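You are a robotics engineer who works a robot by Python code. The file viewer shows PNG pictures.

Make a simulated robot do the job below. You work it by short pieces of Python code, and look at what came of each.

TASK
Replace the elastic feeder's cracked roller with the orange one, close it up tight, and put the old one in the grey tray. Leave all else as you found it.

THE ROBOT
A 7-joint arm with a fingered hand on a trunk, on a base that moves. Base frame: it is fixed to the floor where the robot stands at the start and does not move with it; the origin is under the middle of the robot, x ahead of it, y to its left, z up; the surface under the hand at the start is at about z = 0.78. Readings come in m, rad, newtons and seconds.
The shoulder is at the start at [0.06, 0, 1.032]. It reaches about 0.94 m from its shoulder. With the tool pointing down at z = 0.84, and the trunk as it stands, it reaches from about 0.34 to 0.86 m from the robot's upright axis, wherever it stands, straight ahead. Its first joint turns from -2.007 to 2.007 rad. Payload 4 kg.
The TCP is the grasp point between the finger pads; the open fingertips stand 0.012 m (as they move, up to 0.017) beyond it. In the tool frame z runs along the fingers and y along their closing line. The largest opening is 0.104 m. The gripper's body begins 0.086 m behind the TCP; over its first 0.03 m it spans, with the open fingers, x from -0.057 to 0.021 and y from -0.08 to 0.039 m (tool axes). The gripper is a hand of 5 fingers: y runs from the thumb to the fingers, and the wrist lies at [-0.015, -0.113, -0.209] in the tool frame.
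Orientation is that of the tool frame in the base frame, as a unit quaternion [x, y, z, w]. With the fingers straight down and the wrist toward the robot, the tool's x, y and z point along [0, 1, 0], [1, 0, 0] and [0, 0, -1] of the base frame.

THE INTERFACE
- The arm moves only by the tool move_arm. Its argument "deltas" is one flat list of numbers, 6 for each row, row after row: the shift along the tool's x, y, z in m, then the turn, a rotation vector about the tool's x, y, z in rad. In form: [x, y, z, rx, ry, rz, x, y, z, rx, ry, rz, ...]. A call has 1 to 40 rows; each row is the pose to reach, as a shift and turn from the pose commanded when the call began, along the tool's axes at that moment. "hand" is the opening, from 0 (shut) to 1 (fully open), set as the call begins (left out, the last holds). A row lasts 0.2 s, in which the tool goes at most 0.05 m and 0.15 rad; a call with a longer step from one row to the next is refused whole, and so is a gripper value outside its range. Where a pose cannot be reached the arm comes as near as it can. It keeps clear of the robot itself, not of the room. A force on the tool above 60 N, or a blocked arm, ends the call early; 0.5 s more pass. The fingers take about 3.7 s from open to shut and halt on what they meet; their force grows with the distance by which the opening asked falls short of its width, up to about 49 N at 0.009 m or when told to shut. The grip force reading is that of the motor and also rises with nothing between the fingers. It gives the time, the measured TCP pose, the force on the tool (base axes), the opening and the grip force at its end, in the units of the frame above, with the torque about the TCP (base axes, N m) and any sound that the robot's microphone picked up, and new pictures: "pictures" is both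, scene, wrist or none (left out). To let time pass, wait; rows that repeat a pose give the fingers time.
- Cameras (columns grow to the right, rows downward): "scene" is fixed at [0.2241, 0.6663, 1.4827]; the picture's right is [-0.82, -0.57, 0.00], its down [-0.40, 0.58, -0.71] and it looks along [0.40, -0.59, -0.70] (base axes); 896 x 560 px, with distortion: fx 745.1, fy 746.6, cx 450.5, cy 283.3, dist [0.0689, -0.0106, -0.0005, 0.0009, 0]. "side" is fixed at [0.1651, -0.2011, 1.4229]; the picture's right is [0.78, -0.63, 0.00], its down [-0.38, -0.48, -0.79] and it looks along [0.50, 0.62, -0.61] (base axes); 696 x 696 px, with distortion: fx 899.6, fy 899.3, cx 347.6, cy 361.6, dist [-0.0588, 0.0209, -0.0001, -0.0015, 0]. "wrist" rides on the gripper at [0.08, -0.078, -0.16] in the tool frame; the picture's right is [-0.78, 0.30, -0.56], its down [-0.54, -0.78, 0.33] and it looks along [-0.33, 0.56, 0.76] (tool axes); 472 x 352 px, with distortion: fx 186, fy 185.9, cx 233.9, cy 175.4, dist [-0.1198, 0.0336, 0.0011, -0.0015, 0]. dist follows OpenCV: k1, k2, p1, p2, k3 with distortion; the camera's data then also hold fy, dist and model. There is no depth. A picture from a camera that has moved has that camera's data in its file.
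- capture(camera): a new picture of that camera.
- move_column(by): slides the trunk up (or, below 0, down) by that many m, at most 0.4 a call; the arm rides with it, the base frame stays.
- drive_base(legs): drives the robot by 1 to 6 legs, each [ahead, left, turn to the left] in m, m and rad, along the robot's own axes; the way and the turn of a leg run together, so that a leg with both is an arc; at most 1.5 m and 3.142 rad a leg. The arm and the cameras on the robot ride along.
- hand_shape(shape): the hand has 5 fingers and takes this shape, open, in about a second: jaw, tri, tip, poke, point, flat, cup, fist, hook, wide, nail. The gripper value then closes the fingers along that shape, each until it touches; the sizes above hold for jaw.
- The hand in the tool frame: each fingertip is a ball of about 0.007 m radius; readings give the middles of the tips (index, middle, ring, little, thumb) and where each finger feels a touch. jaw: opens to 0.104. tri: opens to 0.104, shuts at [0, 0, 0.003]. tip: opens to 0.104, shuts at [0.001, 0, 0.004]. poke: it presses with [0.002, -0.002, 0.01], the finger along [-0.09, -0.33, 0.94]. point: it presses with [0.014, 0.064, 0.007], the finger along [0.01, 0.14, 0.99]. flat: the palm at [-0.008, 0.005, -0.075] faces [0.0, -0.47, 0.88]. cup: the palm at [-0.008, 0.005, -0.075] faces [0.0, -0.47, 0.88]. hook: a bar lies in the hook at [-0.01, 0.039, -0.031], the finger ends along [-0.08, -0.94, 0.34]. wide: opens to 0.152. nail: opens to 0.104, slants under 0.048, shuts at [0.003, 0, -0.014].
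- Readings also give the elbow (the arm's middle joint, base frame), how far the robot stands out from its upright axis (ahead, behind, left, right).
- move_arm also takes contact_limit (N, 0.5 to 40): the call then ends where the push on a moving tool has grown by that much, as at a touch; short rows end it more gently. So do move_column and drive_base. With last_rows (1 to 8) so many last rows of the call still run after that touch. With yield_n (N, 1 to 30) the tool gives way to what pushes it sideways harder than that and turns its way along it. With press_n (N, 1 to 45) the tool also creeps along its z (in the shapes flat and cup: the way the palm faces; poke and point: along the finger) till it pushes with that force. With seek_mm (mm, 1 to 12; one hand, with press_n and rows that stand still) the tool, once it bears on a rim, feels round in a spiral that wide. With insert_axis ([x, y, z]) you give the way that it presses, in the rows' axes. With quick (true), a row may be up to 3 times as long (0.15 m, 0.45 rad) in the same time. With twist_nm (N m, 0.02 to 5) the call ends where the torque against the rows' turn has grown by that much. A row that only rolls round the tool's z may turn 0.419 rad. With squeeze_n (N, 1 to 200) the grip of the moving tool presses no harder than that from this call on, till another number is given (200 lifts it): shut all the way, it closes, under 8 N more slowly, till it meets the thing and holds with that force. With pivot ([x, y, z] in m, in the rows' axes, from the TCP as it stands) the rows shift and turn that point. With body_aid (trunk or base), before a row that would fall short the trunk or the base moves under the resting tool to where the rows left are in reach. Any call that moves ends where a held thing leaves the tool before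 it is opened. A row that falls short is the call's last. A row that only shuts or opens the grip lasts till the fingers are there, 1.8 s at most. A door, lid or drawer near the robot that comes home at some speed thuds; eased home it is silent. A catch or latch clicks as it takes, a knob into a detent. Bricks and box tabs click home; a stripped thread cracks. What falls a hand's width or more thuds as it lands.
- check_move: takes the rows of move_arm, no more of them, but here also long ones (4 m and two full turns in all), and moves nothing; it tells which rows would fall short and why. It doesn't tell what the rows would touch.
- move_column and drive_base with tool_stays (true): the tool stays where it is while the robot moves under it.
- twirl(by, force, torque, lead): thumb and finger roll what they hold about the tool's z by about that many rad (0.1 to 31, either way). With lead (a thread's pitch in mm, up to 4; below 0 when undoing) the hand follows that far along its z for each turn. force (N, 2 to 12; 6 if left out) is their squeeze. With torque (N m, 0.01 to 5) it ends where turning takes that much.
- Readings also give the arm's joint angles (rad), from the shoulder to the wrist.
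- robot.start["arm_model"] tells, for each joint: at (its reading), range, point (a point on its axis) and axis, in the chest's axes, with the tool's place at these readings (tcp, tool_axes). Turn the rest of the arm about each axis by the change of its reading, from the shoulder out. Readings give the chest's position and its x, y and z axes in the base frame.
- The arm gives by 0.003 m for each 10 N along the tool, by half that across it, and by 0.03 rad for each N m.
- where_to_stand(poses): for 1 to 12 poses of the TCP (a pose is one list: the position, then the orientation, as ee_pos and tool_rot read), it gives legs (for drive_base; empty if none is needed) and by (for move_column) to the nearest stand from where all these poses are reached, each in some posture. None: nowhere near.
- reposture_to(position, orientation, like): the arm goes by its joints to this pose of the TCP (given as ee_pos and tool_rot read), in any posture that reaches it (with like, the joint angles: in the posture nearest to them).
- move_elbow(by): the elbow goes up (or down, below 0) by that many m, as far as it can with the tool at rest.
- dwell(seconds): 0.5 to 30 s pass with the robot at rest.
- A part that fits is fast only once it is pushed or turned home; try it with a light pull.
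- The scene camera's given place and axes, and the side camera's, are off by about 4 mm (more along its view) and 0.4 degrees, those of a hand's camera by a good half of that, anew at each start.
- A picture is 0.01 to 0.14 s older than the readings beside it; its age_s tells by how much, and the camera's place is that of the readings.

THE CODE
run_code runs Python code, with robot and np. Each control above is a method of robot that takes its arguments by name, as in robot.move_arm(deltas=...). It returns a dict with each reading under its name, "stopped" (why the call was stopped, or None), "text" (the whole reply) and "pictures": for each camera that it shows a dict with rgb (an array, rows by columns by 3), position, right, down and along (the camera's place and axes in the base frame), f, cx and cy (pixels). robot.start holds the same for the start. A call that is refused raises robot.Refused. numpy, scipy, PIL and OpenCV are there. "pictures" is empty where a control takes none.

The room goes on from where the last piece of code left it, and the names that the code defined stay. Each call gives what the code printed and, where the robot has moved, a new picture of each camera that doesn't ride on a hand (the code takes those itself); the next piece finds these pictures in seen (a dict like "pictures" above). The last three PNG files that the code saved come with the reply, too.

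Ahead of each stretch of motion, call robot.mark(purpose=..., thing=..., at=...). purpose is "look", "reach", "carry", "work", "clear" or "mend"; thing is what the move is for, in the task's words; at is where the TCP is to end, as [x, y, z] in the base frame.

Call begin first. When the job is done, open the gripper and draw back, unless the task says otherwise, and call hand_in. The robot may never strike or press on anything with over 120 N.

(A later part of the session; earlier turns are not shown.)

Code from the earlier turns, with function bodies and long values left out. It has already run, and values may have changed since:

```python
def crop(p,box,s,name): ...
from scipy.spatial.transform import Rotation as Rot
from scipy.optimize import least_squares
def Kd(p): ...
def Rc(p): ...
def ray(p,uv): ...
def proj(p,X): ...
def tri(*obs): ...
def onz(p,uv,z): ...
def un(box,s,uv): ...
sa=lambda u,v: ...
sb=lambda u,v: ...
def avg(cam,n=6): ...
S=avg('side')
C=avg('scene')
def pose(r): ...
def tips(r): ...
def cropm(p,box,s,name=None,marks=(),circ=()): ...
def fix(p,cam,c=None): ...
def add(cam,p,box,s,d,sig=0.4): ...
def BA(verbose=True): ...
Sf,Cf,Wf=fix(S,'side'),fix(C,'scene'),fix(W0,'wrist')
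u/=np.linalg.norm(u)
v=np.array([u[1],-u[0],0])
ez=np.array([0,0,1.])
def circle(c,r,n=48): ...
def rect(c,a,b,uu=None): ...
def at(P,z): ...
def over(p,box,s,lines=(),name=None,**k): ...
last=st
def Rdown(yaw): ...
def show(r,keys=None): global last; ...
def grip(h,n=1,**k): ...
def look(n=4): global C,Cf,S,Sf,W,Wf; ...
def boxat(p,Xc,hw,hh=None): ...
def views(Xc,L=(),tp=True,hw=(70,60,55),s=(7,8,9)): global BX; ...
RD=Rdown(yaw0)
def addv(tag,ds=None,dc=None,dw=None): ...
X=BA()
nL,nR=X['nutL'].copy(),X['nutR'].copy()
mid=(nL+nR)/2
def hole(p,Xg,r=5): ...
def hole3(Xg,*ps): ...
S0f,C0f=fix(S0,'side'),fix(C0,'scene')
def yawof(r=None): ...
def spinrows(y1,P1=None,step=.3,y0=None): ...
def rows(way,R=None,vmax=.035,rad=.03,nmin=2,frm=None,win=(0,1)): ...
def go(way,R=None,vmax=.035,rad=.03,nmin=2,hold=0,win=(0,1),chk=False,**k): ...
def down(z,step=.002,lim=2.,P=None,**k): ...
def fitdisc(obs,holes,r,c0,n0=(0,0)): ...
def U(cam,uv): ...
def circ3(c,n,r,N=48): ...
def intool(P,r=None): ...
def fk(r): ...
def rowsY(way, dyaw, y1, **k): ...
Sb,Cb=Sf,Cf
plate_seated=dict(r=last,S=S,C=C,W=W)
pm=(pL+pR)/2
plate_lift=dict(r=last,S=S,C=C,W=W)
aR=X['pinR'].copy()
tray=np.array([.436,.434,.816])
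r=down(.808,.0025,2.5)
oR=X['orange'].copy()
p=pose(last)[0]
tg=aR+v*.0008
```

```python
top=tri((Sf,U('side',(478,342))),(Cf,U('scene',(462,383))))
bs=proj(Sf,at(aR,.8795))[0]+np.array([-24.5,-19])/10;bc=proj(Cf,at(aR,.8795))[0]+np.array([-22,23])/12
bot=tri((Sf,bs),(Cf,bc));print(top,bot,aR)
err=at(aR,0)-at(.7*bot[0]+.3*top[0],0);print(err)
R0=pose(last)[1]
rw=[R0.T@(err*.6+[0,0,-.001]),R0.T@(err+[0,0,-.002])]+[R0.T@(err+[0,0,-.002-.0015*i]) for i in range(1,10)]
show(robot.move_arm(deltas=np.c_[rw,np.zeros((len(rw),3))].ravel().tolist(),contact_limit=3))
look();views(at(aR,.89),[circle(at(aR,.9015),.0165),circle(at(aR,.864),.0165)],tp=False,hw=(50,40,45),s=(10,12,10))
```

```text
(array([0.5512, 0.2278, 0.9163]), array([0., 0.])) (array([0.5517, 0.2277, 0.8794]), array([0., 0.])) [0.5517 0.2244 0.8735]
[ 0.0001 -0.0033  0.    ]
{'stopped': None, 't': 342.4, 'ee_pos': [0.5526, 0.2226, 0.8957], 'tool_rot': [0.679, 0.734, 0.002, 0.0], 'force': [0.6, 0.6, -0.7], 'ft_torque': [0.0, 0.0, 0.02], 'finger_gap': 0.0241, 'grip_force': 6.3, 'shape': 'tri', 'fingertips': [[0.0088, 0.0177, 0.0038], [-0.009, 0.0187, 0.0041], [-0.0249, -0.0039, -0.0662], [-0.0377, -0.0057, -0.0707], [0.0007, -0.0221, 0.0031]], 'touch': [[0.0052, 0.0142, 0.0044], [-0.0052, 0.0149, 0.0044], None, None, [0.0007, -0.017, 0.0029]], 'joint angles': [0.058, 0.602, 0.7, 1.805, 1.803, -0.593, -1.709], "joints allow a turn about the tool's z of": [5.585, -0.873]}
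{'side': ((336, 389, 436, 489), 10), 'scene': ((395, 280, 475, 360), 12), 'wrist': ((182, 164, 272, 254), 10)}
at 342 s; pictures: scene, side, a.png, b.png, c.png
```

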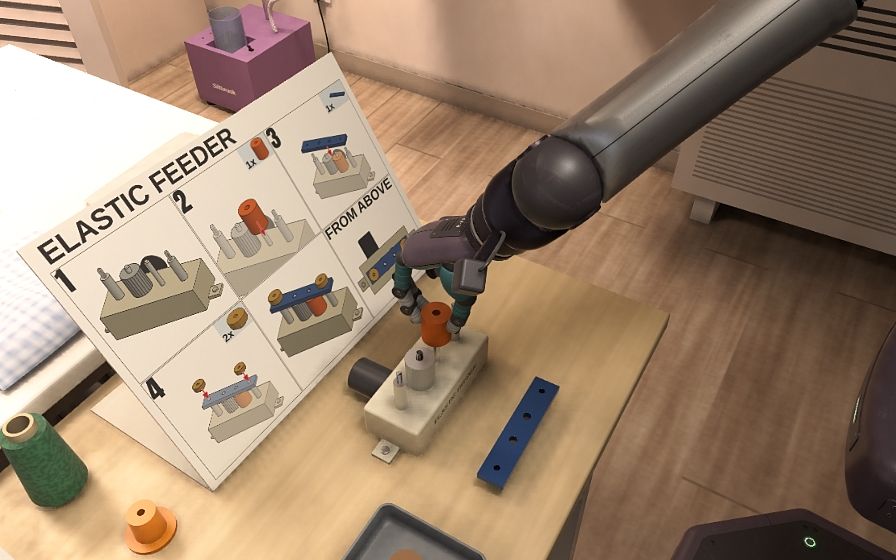

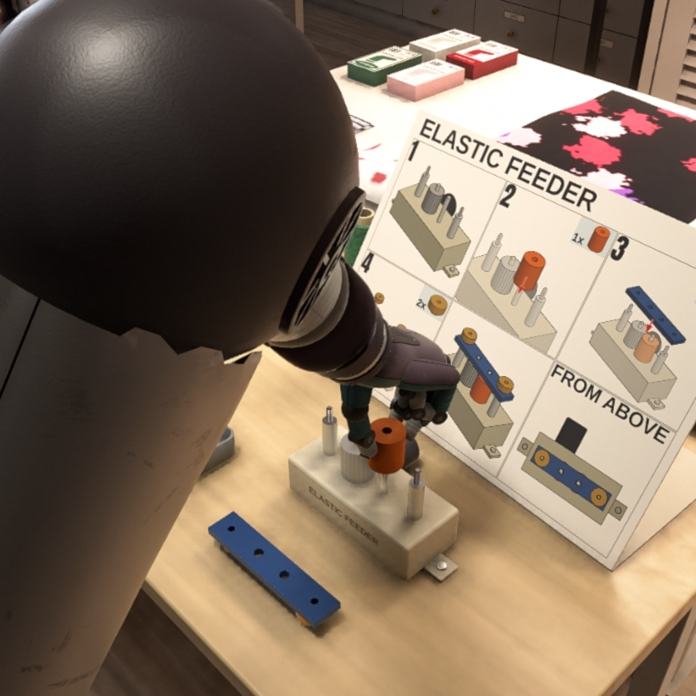

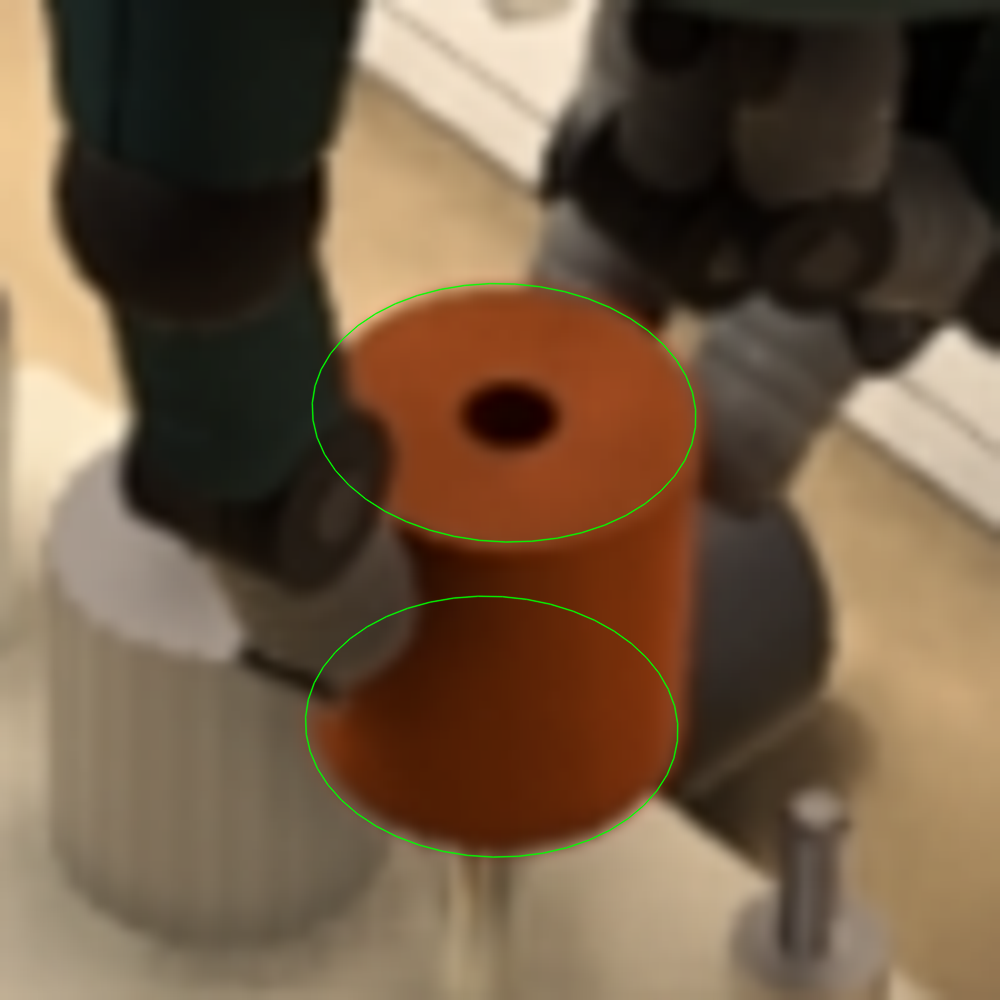

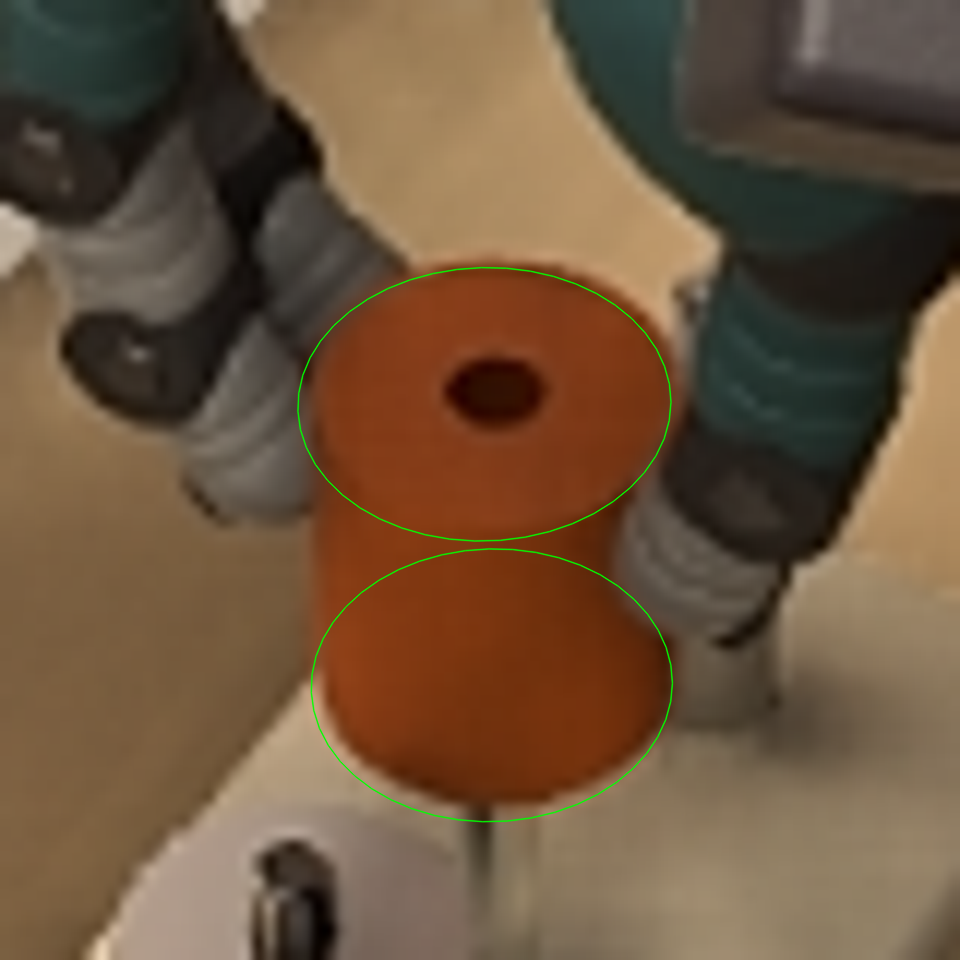

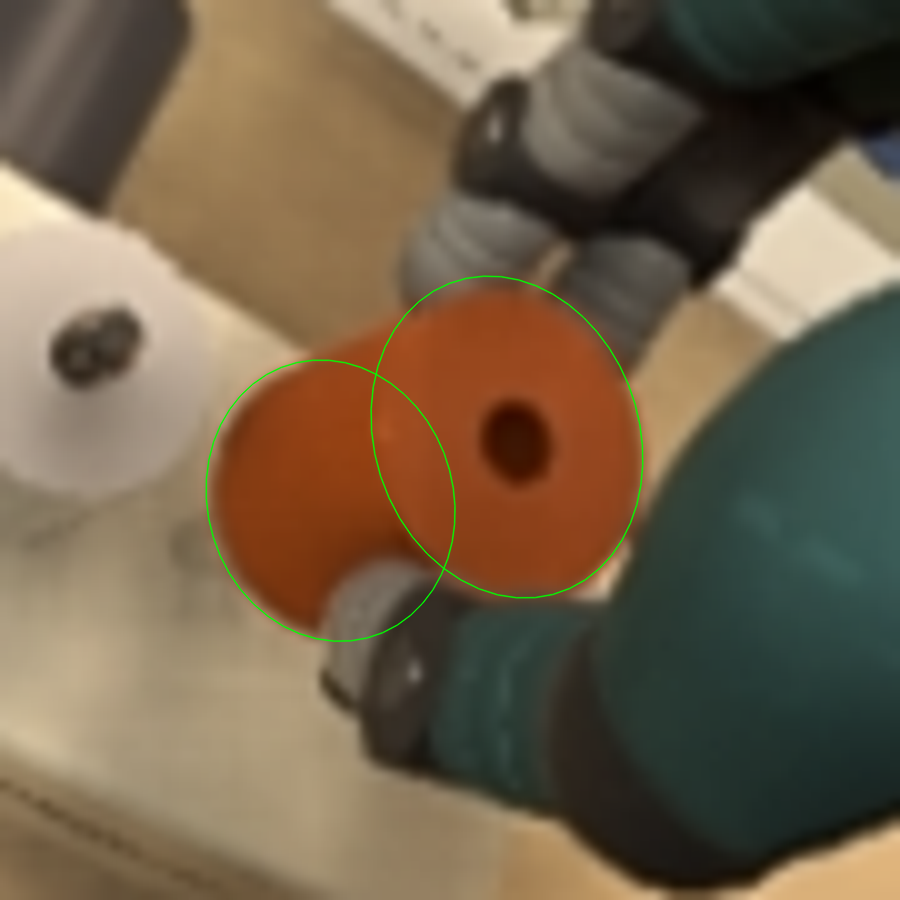

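```python
p=pose(last)[0]
r=down(.851,.003,4,P=p+[.0002,.0006,0])
look();views(at(aR,.855),[circle(at(aR,.8625),.0165),circle(at(aR,.825),.0165)],tp=False,hw=(50,40,45),s=(10,12,10))
```

```text
{'stopped': "stopped in row 15: the force on the tool changed by as much as was asked; the commanded pose now lies on the row's line, as far along as the tool got", 't': 346.1, 'ee_pos': [0.5531, 0.224, 0.8566], 'tool_rot': [0.678, 0.735, 0.0, 0.005], 'force': [0.5, -0.7, 1.6], 'ft_torque': [0.0, -0.01, 0.0], 'finger_gap': 0.0243, 'grip_force': 9.0, 'shape': 'tri', 'fingertips': [[0.0088, 0.0177, 0.0038], [-0.0095, 0.0193, 0.0031], [-0.0249, -0.0039, -0.0662], [-0.0377, -0.0057, -0.0707], [-0.0001, -0.0202, 0.0033]], 'touch': [[0.0063, 0.0144, 0.0036], [-0.0061, 0.0146, 0.0033], None, None, [0.0002, -0.0163, 0.0036]], 'joint angles': [-0.007, 0.672, 0.625, 1.822, 1.639, -0.565, -1.541], "joints allow a turn about the tool's z of": [5.585, -0.873], 'stopped in row 15': "the force on the tool changed by as much as was asked; the commanded pose now lies on the row's line, as far along as the tool got"}
{'side': ((334, 418, 434, 518), 10), 'scene': ((396, 302, 476, 382), 12), 'wrist': ((183, 163, 273, 253), 10)}
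at 346 s; pictures: scene, side, a.png, b.png, c.png
```

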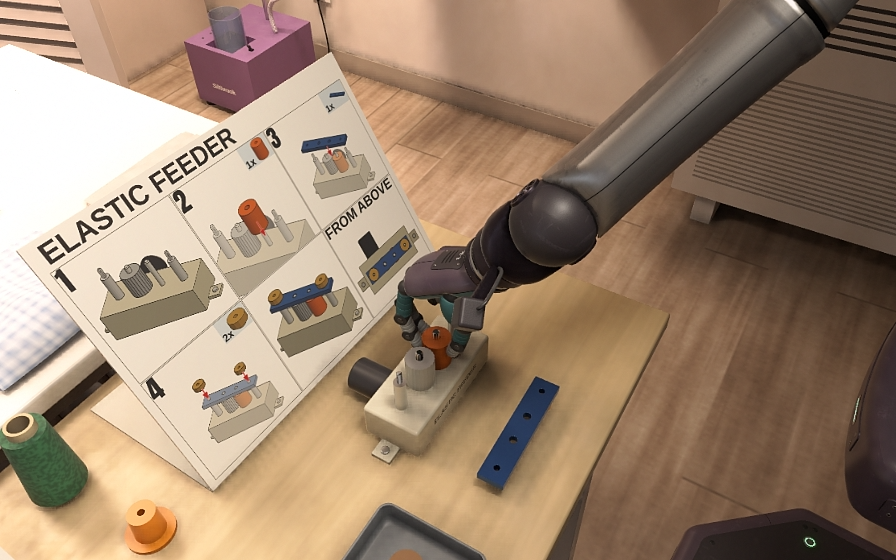

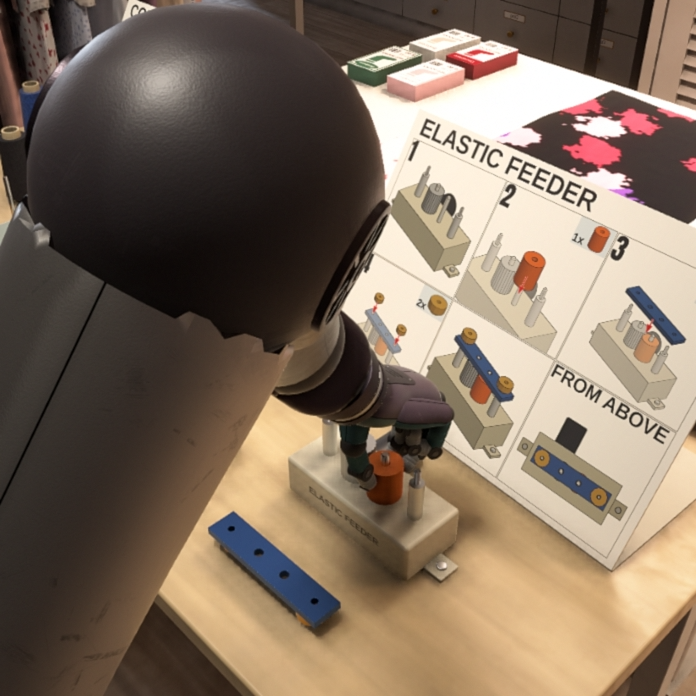

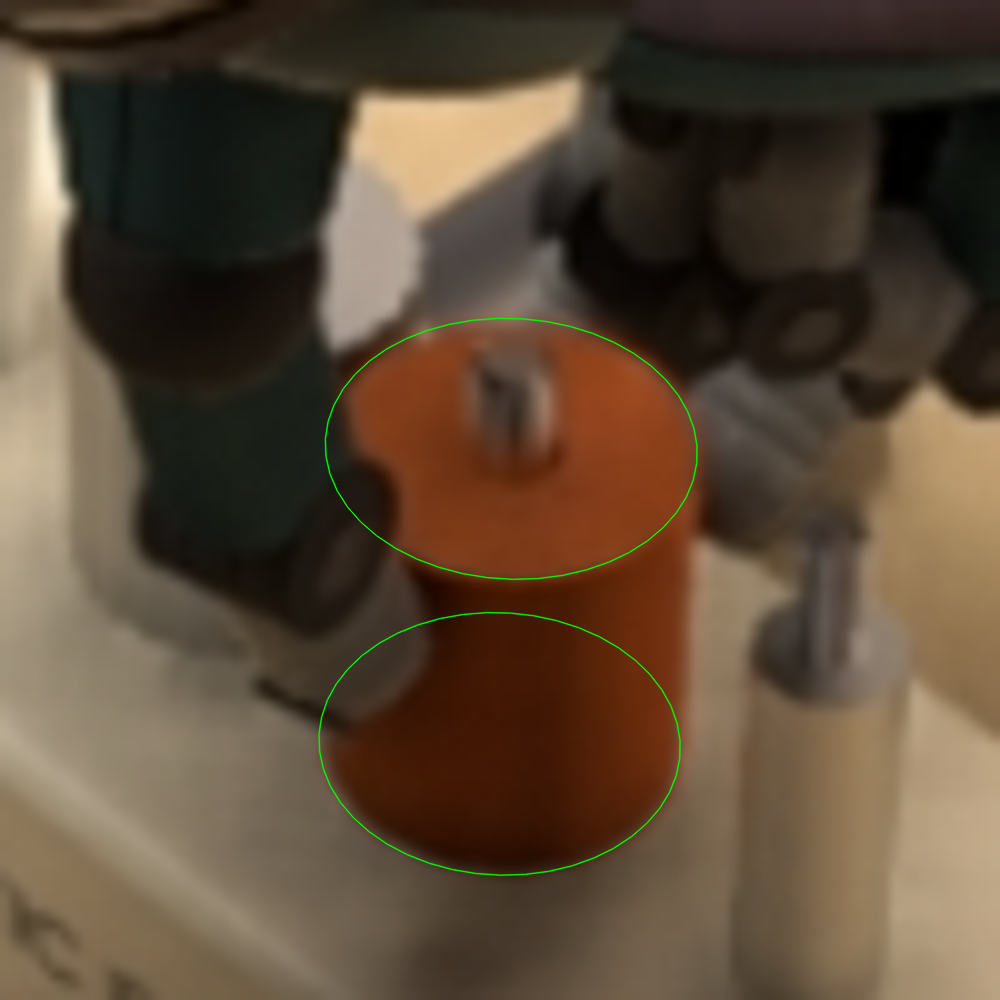

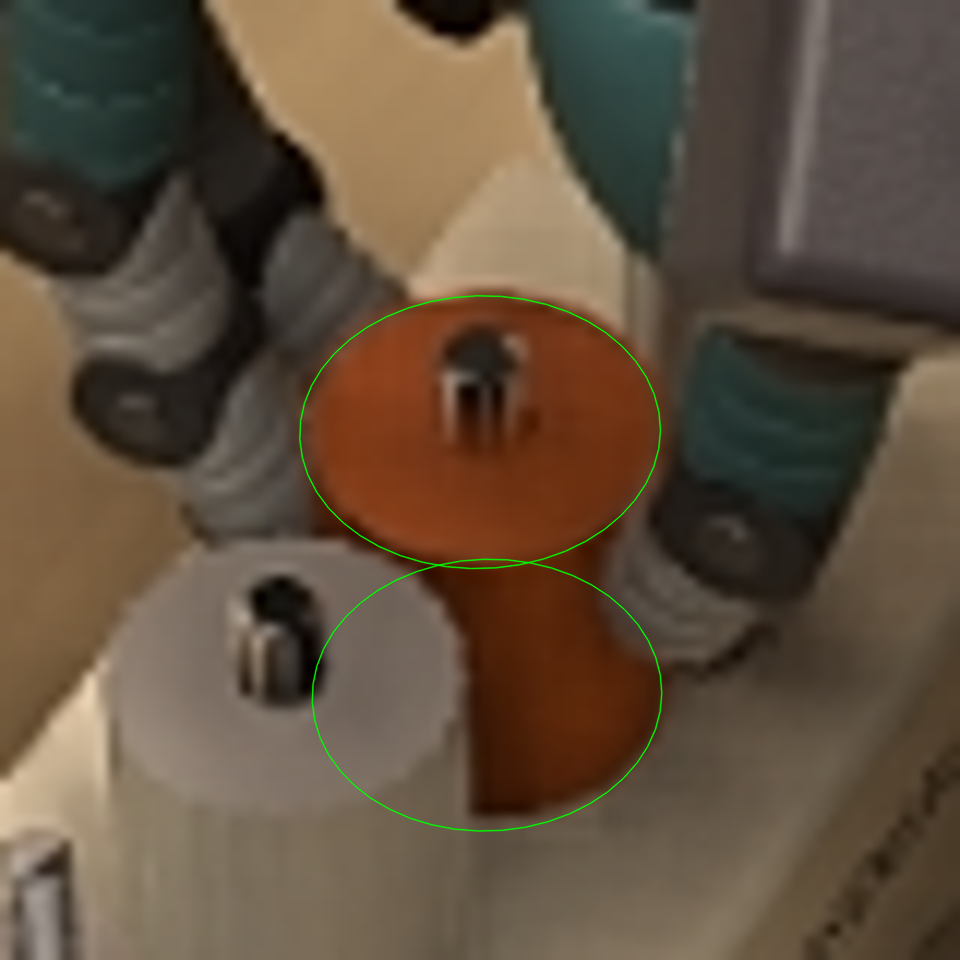

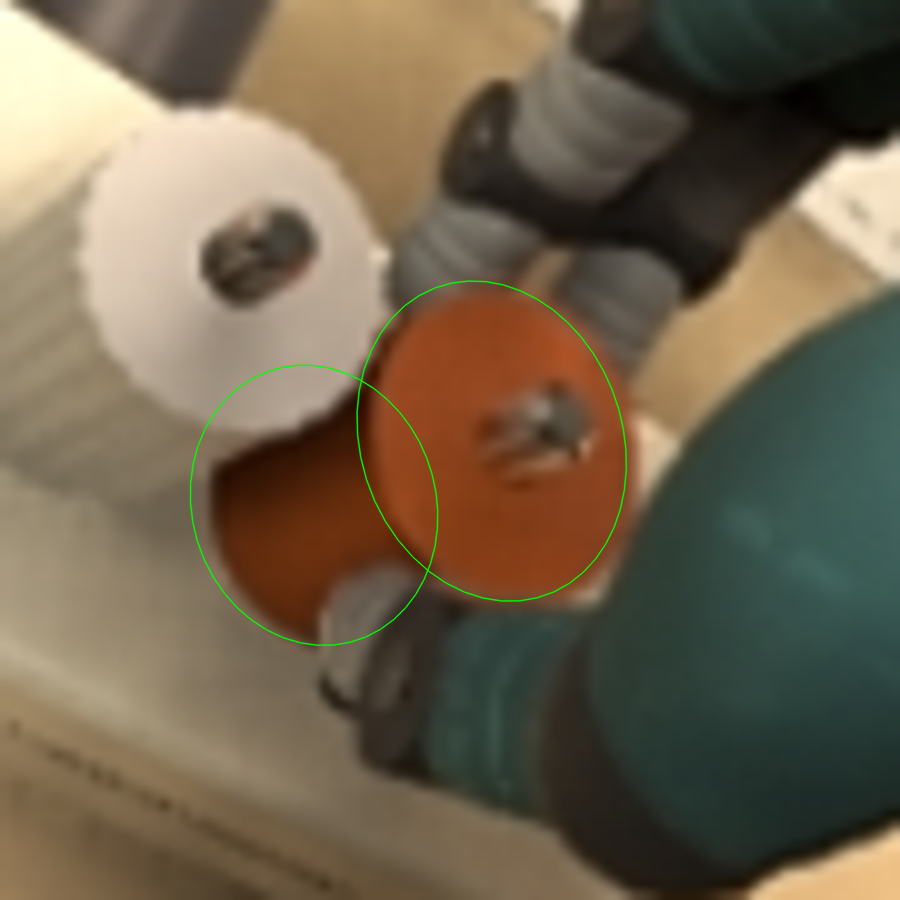

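```python
from scipy.ndimage import map_coordinates
from scipy.spatial import ConvexHull
DIM=np.array([.071,.015,.004])
def plateR(x): return Rot.from_rotvec(x[3:6]).as_matrix()@np.c_[u,-v,ez]
SG=np.array([[i,j,k] for i in(-1,1) for j in(-1,1) for k in(-1,1)])
def corners(x,D=None): return x[:3]+(SG*(DIM if D is None else D))@plateR(x).T
def edgeobs(p,x,rng=4):
    uv=proj(p,corners(x));h=ConvexHull(uv).vertices;im=p['rgb'].astype(float);out=[]
    for a,b in zip(h,np.roll(h,-1)):
        d=uv[b]-uv[a];Ln=np.linalg.norm(d);d/=Ln;n=np.array([d[1],-d[0]])
        if n@(uv[a]-uv.mean(0))<0:n=-n
        for t in np.arange(2,Ln-1.9,1.5):
            s=np.arange(-rng,rng+.01,.1);q=uv[a]+d*t+s[:,None]*n
            pr=np.array([map_coordinates(im[...,c],[q[:,1],q[:,0]],order=1,mode='nearest') for c in range(3)])
            i0,i1=pr[:,:6].mean(1),pr[:,-6:].mean(1)
            if not(i0[2]>i0[0]*1.0 and i1[0]-i0[0]>45 and i1[0]>1.1*i1[2]):continue
            g=np.clip(np.gradient(pr[0]),0,None);k=g.argmax();w=g*(np.abs(s-s[k])<1.6)
            out.append((a,b,uv[a]+d*t+n*(w@s)/w.sum()))
    return out
def fitplate(ps,x0,dims=False,flat=False):
    x=np.array(x0,float)
    for it in range(4):
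        ob=[(p,edgeobs(p,x,5 if it<2 else 3)) for p in ps]
        def res(y):
            r=[]
            for p,o in ob:
                uv=proj(p,corners(y,y[6:9] if dims else None))
                for a,b,q in o:
                    d=uv[b]-uv[a];r.append(((q-uv[a])[0]*d[1]-(q-uv[a])[1]*d[0])/np.linalg.norm(d))
            return np.r_[r,y[3:5]*(1e4 if flat else 5)]
        so=least_squares(res,np.r_[x[:6],DIM] if dims else x[:6],x_scale=.001,loss='cauchy',f_scale=.3);x=so.x
    return x,[len(o) for p,o in ob],np.median(np.abs(so.fun))
ref=[fix(plate_seated['S'],'side'),fix(plate_seated['C'],'scene')]
x,n_,e=fitplate([Sb,Cb],np.r_[at(mid,.8695),0,0,0],dims=True);print(x,n_,e)
x,n_,e=fitplate([Sf,Cf],np.r_[at(pm,.80),0,0,0],dims=True);print(x,n_,e)
for ps in([S0f,C0f],[Sb,Cb],ref): print(*fitplate(ps,np.r_[at(mid,.8695),0,0,0]))
print(*fitplate([fix(plate_lift['S'],'side'),fix(plate_lift['C'],'scene')],np.r_[at(mid,.895),0,0,0]))
xp,n_,e=fitplate([Sf,Cf],np.r_[at(pm,.80),0,0,0]);print(xp,n_,e,mid)
def pl_lines(x):
    c=corners(x);return [c[[1,3,7,5,1]],c[[0,2,6,4,0]]]
views(xp[:3],pl_lines(xp),tp=False,hw=(85,70,70),s=(6,7,3))
```

```text
[ 0.5503  0.2413  0.8693 -0.0082  0.0008 -0.002   0.0716  0.015   0.0037] [113, 147] 0.05830959659573734
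[ 0.434   0.2359  0.7998 -0.0047 -0.0027  0.0144  0.0724  0.0145  0.0028] [137, 172] 0.06759159452981911
[ 0.5506  0.2417  0.8689 -0.0005  0.0406  0.0026] [120, 95] 0.10441162718006253
[ 0.5506  0.241   0.8688 -0.0177  0.026  -0.0067] [112, 146] 0.09329595594834991
[0.5503 0.2419 0.8689 0.0056 0.0469 0.0069] [110, 83] 0.09538295438067118
[0.55   0.2421 0.8949 0.0002 0.0322 0.0007] [138, 77] 0.14285815674395222
[ 0.4332  0.2359  0.7996 -0.01    0.0807  0.0153] [134, 170] 0.09089716901462169 [0.5501 0.2414 0.8888]
{'side': ((186, 481, 356, 651), 6), 'scene': ((450, 359, 590, 499), 7), 'wrist': ((72, 244, 212, 384), 3)}
at 346 s; pictures: a.png, b.png, c.png
```

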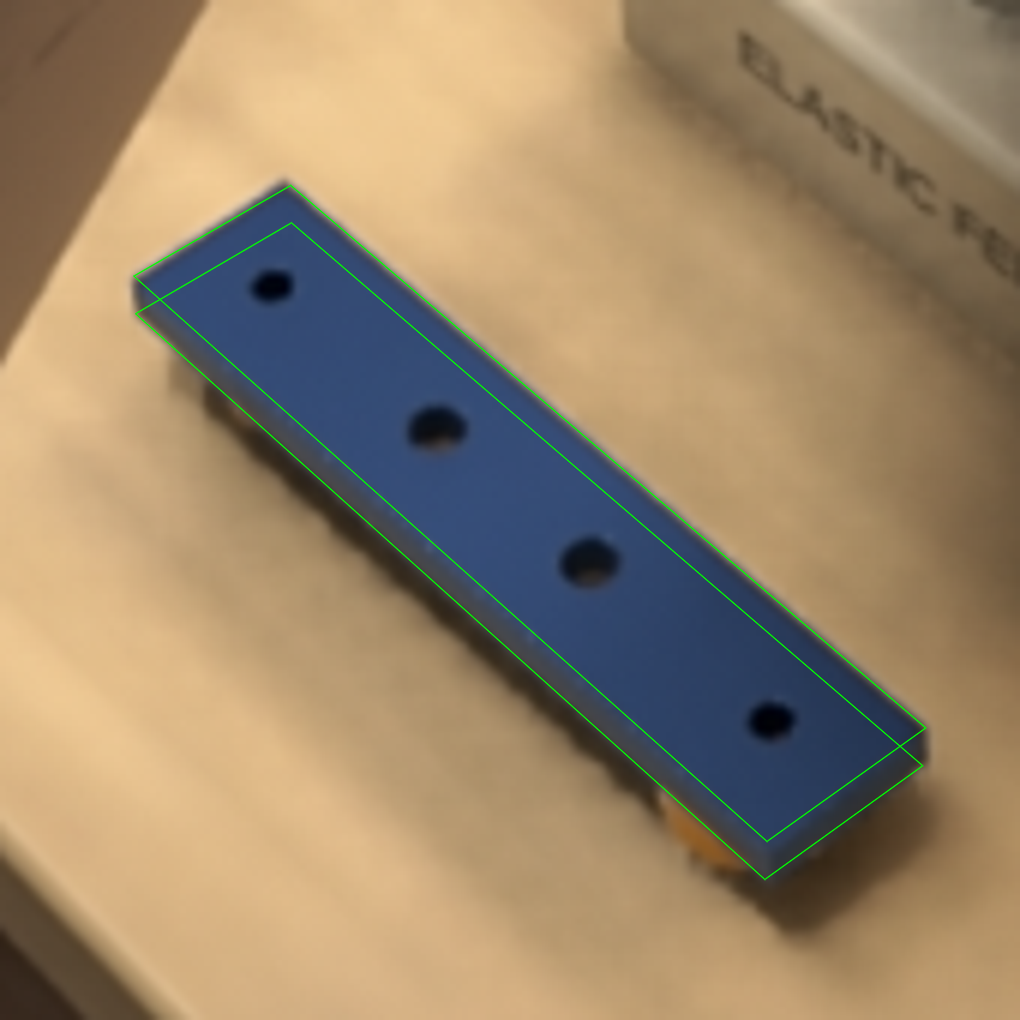

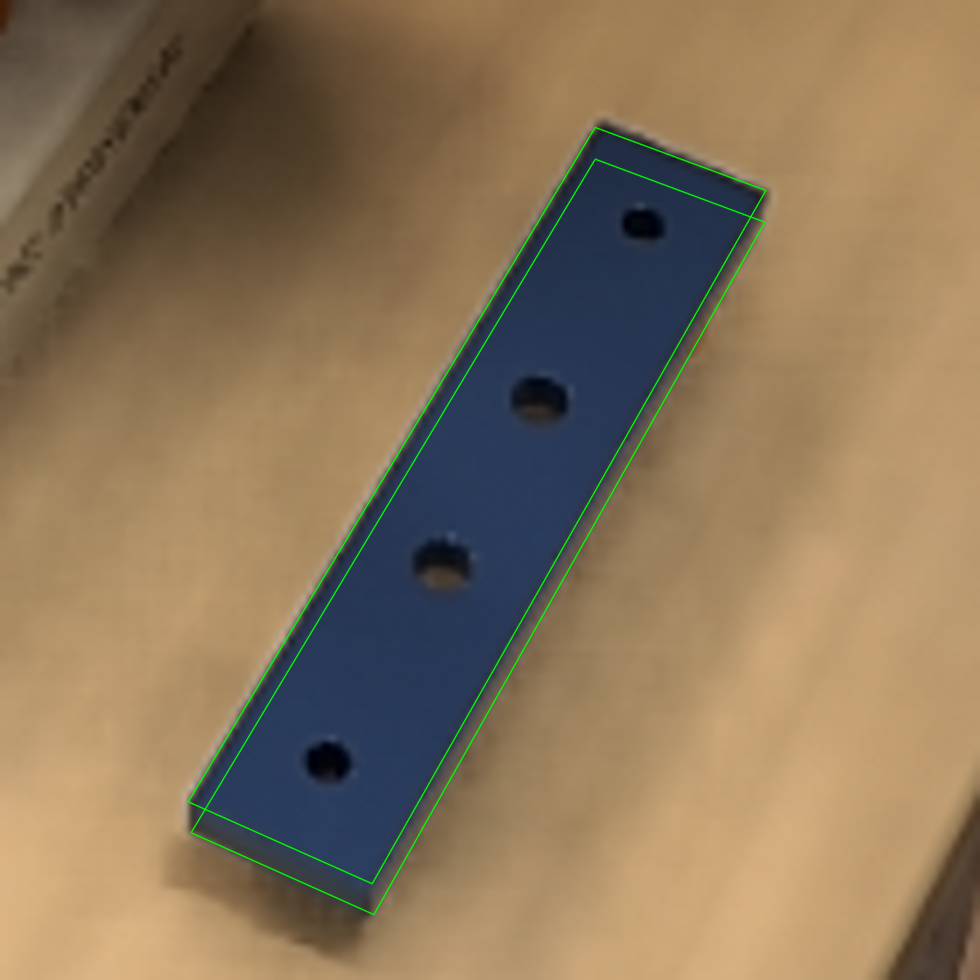

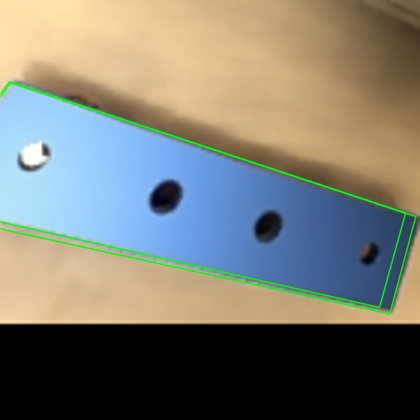

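```python
DIM=np.array([.0716,.015,.0037])
def holeB(p,Xg,r=6):
    c=proj(p,Xg)[0];im=p['rgb'].astype(float);g=im[...,2]-.45*im[...,0]
    for _ in range(6):
        x0,y0=int(round(c[0])),int(round(c[1]))
        yy,xx=np.mgrid[y0-r-2:y0+r+3,x0-r-2:x0+r+3];G=g[yy,xx];d=np.hypot(xx-c[0],yy-c[1])
        ring=(d>r)&(d<r+2);A=np.c_[xx[ring],yy[ring],np.ones(ring.sum())];co=np.linalg.lstsq(A,G[ring],rcond=None)[0]
        bg=co[0]*xx+co[1]*yy+co[2]
        w=np.clip((1-G/bg-.15)/.3,0,1)*(d<=r)
        c=np.array([(w*xx).sum(),(w*yy).sum()])/w.sum()
    return c
HS=np.array([.0558,.0171,-.0171,-.0558])
def holesof(x): return x[:3]+np.c_[HS,0*HS,0*HS+.0037]@plateR(x).T
H=np.array([tri(*[(p,holeB(p,h)) for p in(Sf,Cf)])[0] for h in holesof(xp)]);print(H)
pc=H.mean(0);dd=H[0]-H[3];yawP=np.arctan2(-dd[0],dd[1]);print(pc,yawP,np.linalg.norm(dd),np.linalg.norm(nL-nR),np.arctan2(-(nL-nR)[0],(nL-nR)[1]))
RP=Rdown(yawP)
robot.mark(purpose='clear',thing='orange roller',at=at(aR,.9).tolist())
grip(.44)
robot.mark(purpose='reach',thing='blue bridge plate',at=at(pc,.803).tolist())
p=pose(last)[0];tg=pc+RP[:,1]*.0006
go([at(p,.925),at(tg,.925),at(tg,.819)],RP,rad=.05,chk=True)
go([at(tg,.8032)],RP,nmin=4,hand=.38)
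look();views(pc,[],hw=(85,70,70),s=(6,7,7))
```

```text
[[0.4281 0.2915 0.8033]
 [0.4317 0.2531 0.8032]
 [0.4348 0.2188 0.8034]
 [0.4382 0.1802 0.8037]]
[0.4332 0.2359 0.8034] 0.09080074611902621 0.11176655528958696 0.11152411045072266 0.07651588781380832
{'stopped': None, 't': 347.7, 'ee_pos': [0.5514, 0.2234, 0.8565], 'tool_rot': [0.678, 0.735, 0.0, 0.005], 'force': [0.1, 0.4, -1.3], 'mean force': [0.05, 0.04, 0.35], 'ft_torque': [-0.03, 0.0, -0.01], 'finger_gap': 0.0457, 'grip_force': 0.0, 'shape': 'tri', 'fingertips': [[0.0078, 0.0299, 0.0037], [-0.0092, 0.0303, 0.0034], [-0.0254, -0.0074, -0.0545], [-0.037, -0.0083, -0.0617], [0.0005, -0.0309, 0.0037]], 'joint angles': [-0.005, 0.67, 0.623, 1.826, 1.635, -0.564, -1.538], "joints allow a turn about the tool's z of": [5.585, -0.873]}
{'stopped': None, 't': 350.6, 'ee_pos': [0.4347, 0.2353, 0.8201], 'tool_rot': [0.677, 0.736, 0.0, -0.002], 'force': [0.6, 0.7, 0.0], 'ft_torque': [0.02, 0.02, -0.01], 'finger_gap': 0.0457, 'grip_force': 0.1, 'shape': 'tri', 'fingertips': [[0.0078, 0.0299, 0.0037], [-0.0092, 0.0303, 0.0034], [-0.0254, -0.0074, -0.0545], [-0.0355, -0.0088, -0.0625], [0.0005, -0.0309, 0.0037]], 'joint angles': [-0.119, 0.602, 0.642, 2.14, 1.346, -0.641, -1.023], "joints allow a turn about the tool's z of": [5.585, -4.363]}
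{'stopped': None, 't': 352.0, 'ee_pos': [0.4333, 0.2369, 0.8021], 'tool_rot': [0.674, 0.739, -0.001, -0.003], 'force': [-0.5, 0.2, 0.0], 'ft_torque': [-0.01, 0.01, 0.03], 'finger_gap': 0.0377, 'grip_force': 0.1, 'shape': 'tri', 'fingertips': [[0.008, 0.0266, 0.0039], [-0.0089, 0.0273, 0.0041], [-0.0254, -0.007, -0.056], [-0.0369, -0.0078, -0.0626], [-0.0002, -0.0272, 0.0027]], 'joint angles': [-0.136, 0.66, 0.627, 2.14, 1.258, -0.661, -0.953], "joints allow a turn about the tool's z of": [5.585, -4.363]}
{'side': ((186, 478, 356, 648), 6), 'scene': ((450, 358, 590, 498), 7), 'wrist': ((163, 138, 303, 278), 7)}
at 352 s; pictures: scene, side, a.png, b.png, c.png
```

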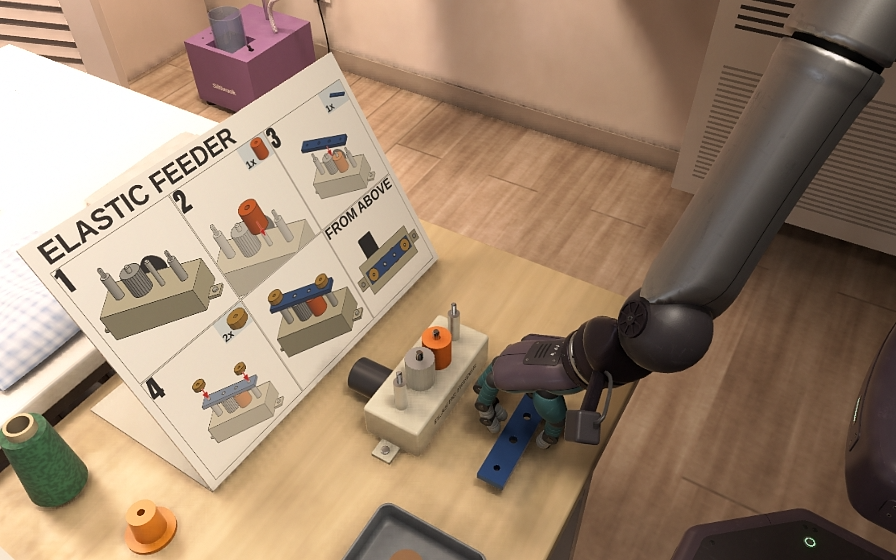

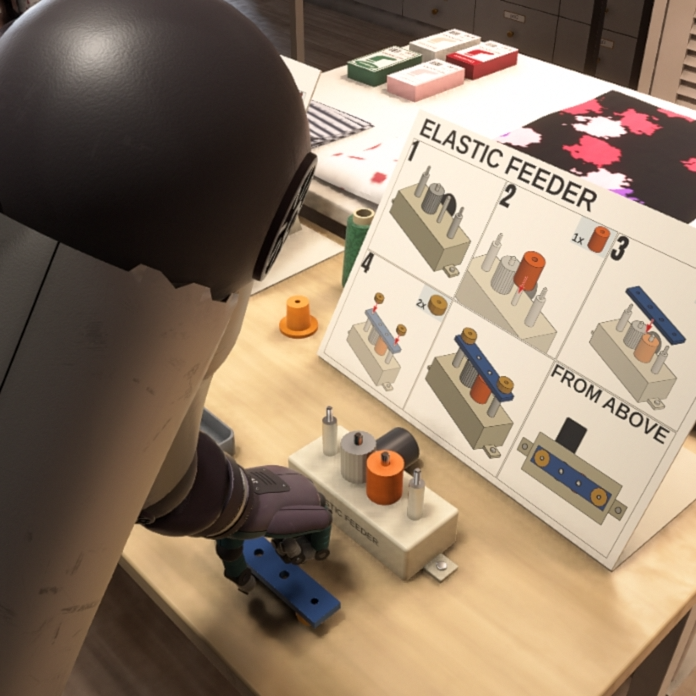

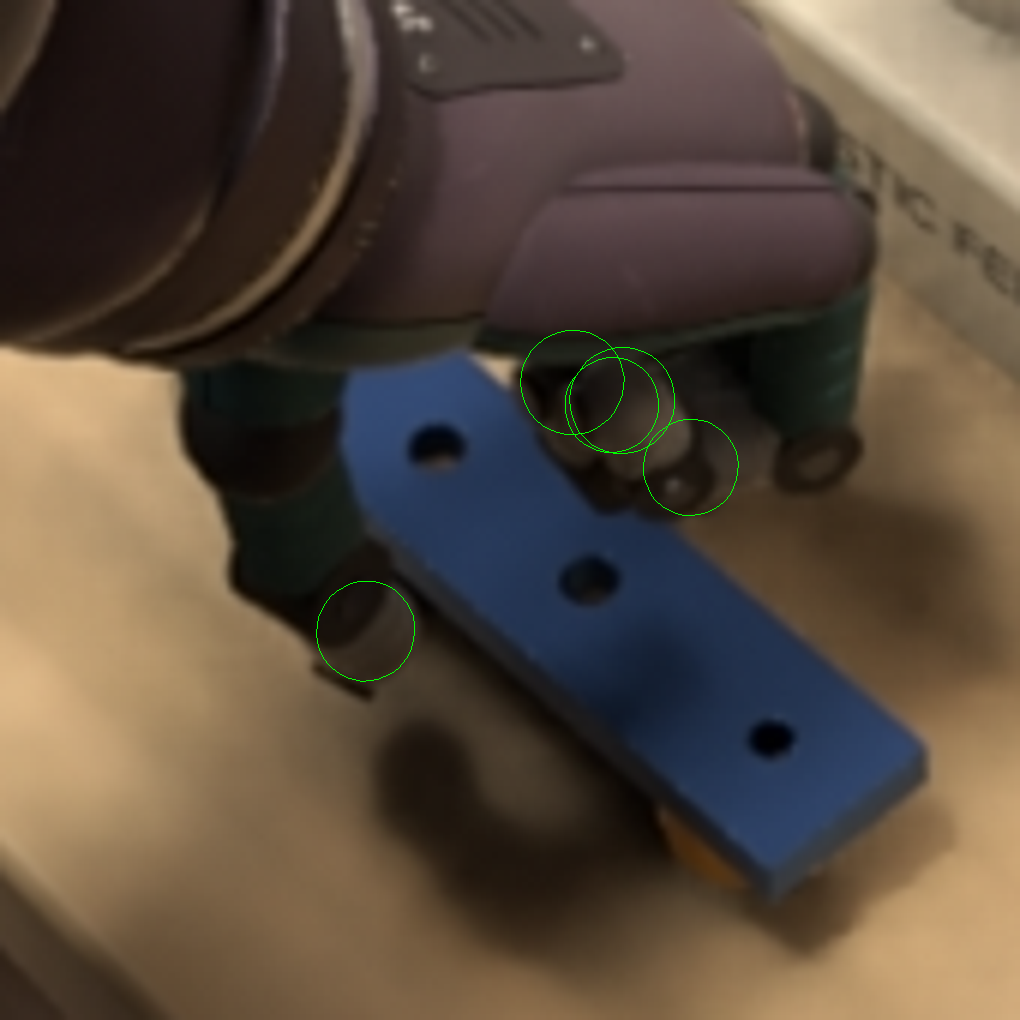

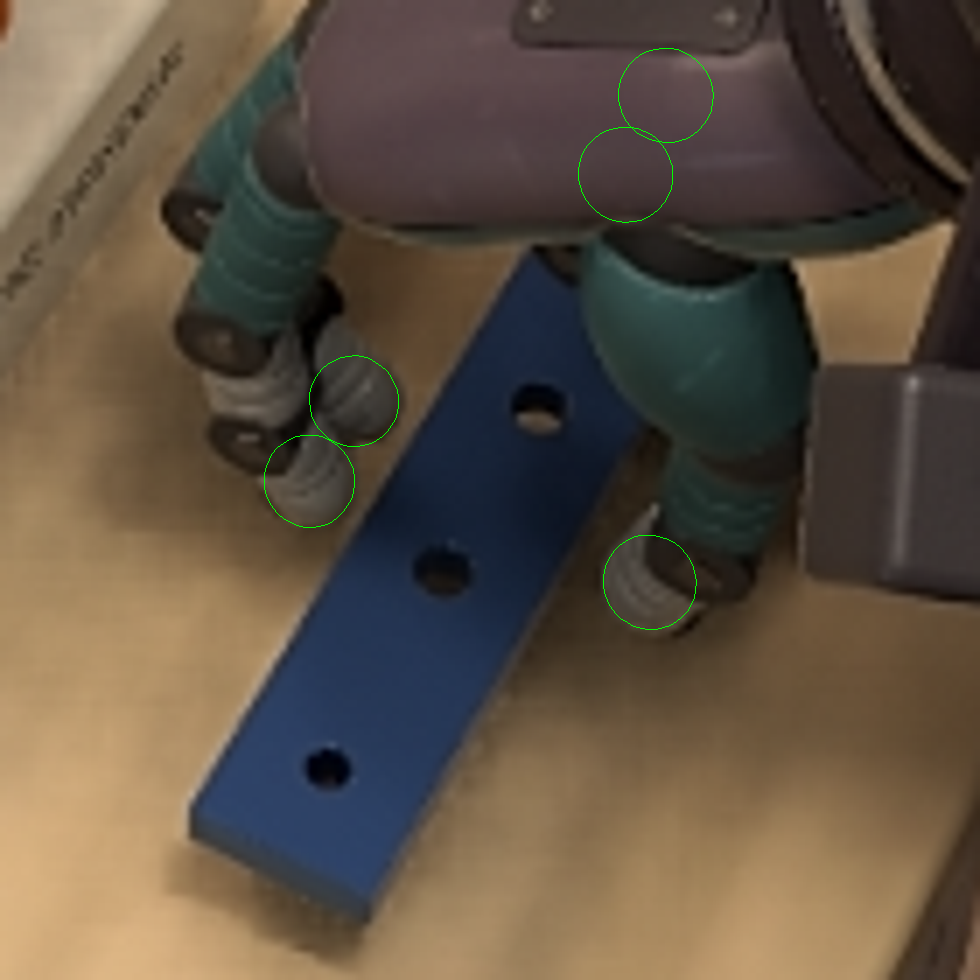

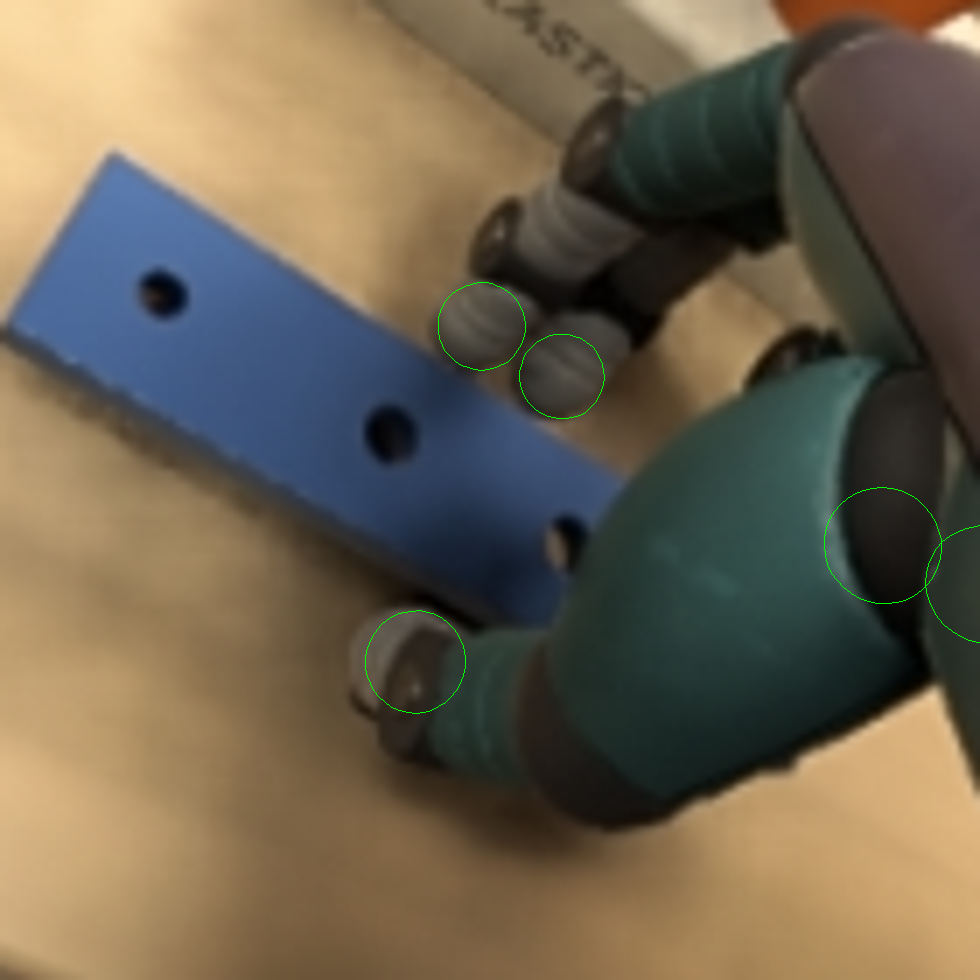

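```python
show(robot.move_arm(deltas=[-.0005,0,-.0006,0,0,0]*7,hand=0,squeeze_n=10))
assert 'touch' in last and sum(t is not None for t in last['touch'])==3
robot.mark(purpose='carry',thing='blue bridge plate: back onto the studs',at=at(mid,.873).tolist())
p=pose(last)[0];tg=mid+v*.0006
go([at(p,.925),at(tg,.925),at(tg,.895)],RD,vmax=.028,rad=.05,chk=True)
look()
xp,n_,e=fitplate([Sf,Cf],np.r_[at(mid,.891),0,0,0]);print(xp,n_,e,mid)
views(xp[:3],pl_lines(xp)+[circle(h,.0036) for h in holesof(xp)],tp=False,hw=(85,70,70),s=(6,7,7))
```

```text
{'stopped': None, 't': 354.3, 'ee_pos': [0.4341, 0.2356, 0.8025], 'tool_rot': [0.674, 0.739, -0.001, -0.003], 'force': [-0.3, -0.3, 0.7], 'mean force': [0.11, -0.19, 0.09], 'ft_torque': [0.0, 0.0, -0.01], 'finger_gap': 0.0234, 'grip_force': 10.2, 'shape': 'tri', 'fingertips': [[0.009, 0.018, 0.0041], [-0.0077, 0.0188, 0.0034], [-0.0248, -0.0049, -0.0657], [-0.0368, -0.0054, -0.0695], [0.0005, -0.0202, 0.0034]], 'touch': [[0.0085, 0.014, 0.0037], [-0.0093, 0.0142, 0.0038], None, None, [-0.0002, -0.0151, 0.0034]], 'joint angles': [-0.133, 0.656, 0.627, 2.14, 1.262, -0.658, -0.956], "joints allow a turn about the tool's z of": [5.585, -4.363]}
{'stopped': None, 't': 357.5, 'ee_pos': [0.5509, 0.244, 0.8958], 'tool_rot': [0.677, 0.736, -0.001, 0.002], 'force': [-0.2, -0.2, -0.7], 'ft_torque': [0.04, 0.01, -0.02], 'finger_gap': 0.0234, 'grip_force': 10.0, 'shape': 'tri', 'fingertips': [[0.009, 0.018, 0.0041], [-0.0077, 0.0188, 0.0034], [-0.0245, -0.0036, -0.066], [-0.0362, -0.0059, -0.0715], [0.0005, -0.0202, 0.0034]], 'touch': [[0.0089, 0.0141, 0.0034], [-0.0098, 0.014, 0.004], None, None, [0.0004, -0.0164, 0.0033]], 'joint angles': [-0.003, 0.614, 0.688, 1.777, 1.812, -0.625, -1.695], "joints allow a turn about the tool's z of": [2.618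, -0.873]}
[ 0.549   0.243   0.8936 -0.0059  0.0105  0.041 ] [147, 79] 0.08871752881391837 [0.5501 0.2414 0.8888]
{'side': ((284, 341, 454, 511), 6), 'scene': ((357, 260, 497, 400), 7), 'wrist': ((160, 139, 300, 279), 7)}
at 358 s; pictures: scene, side, a.png, b.png, c.png
```

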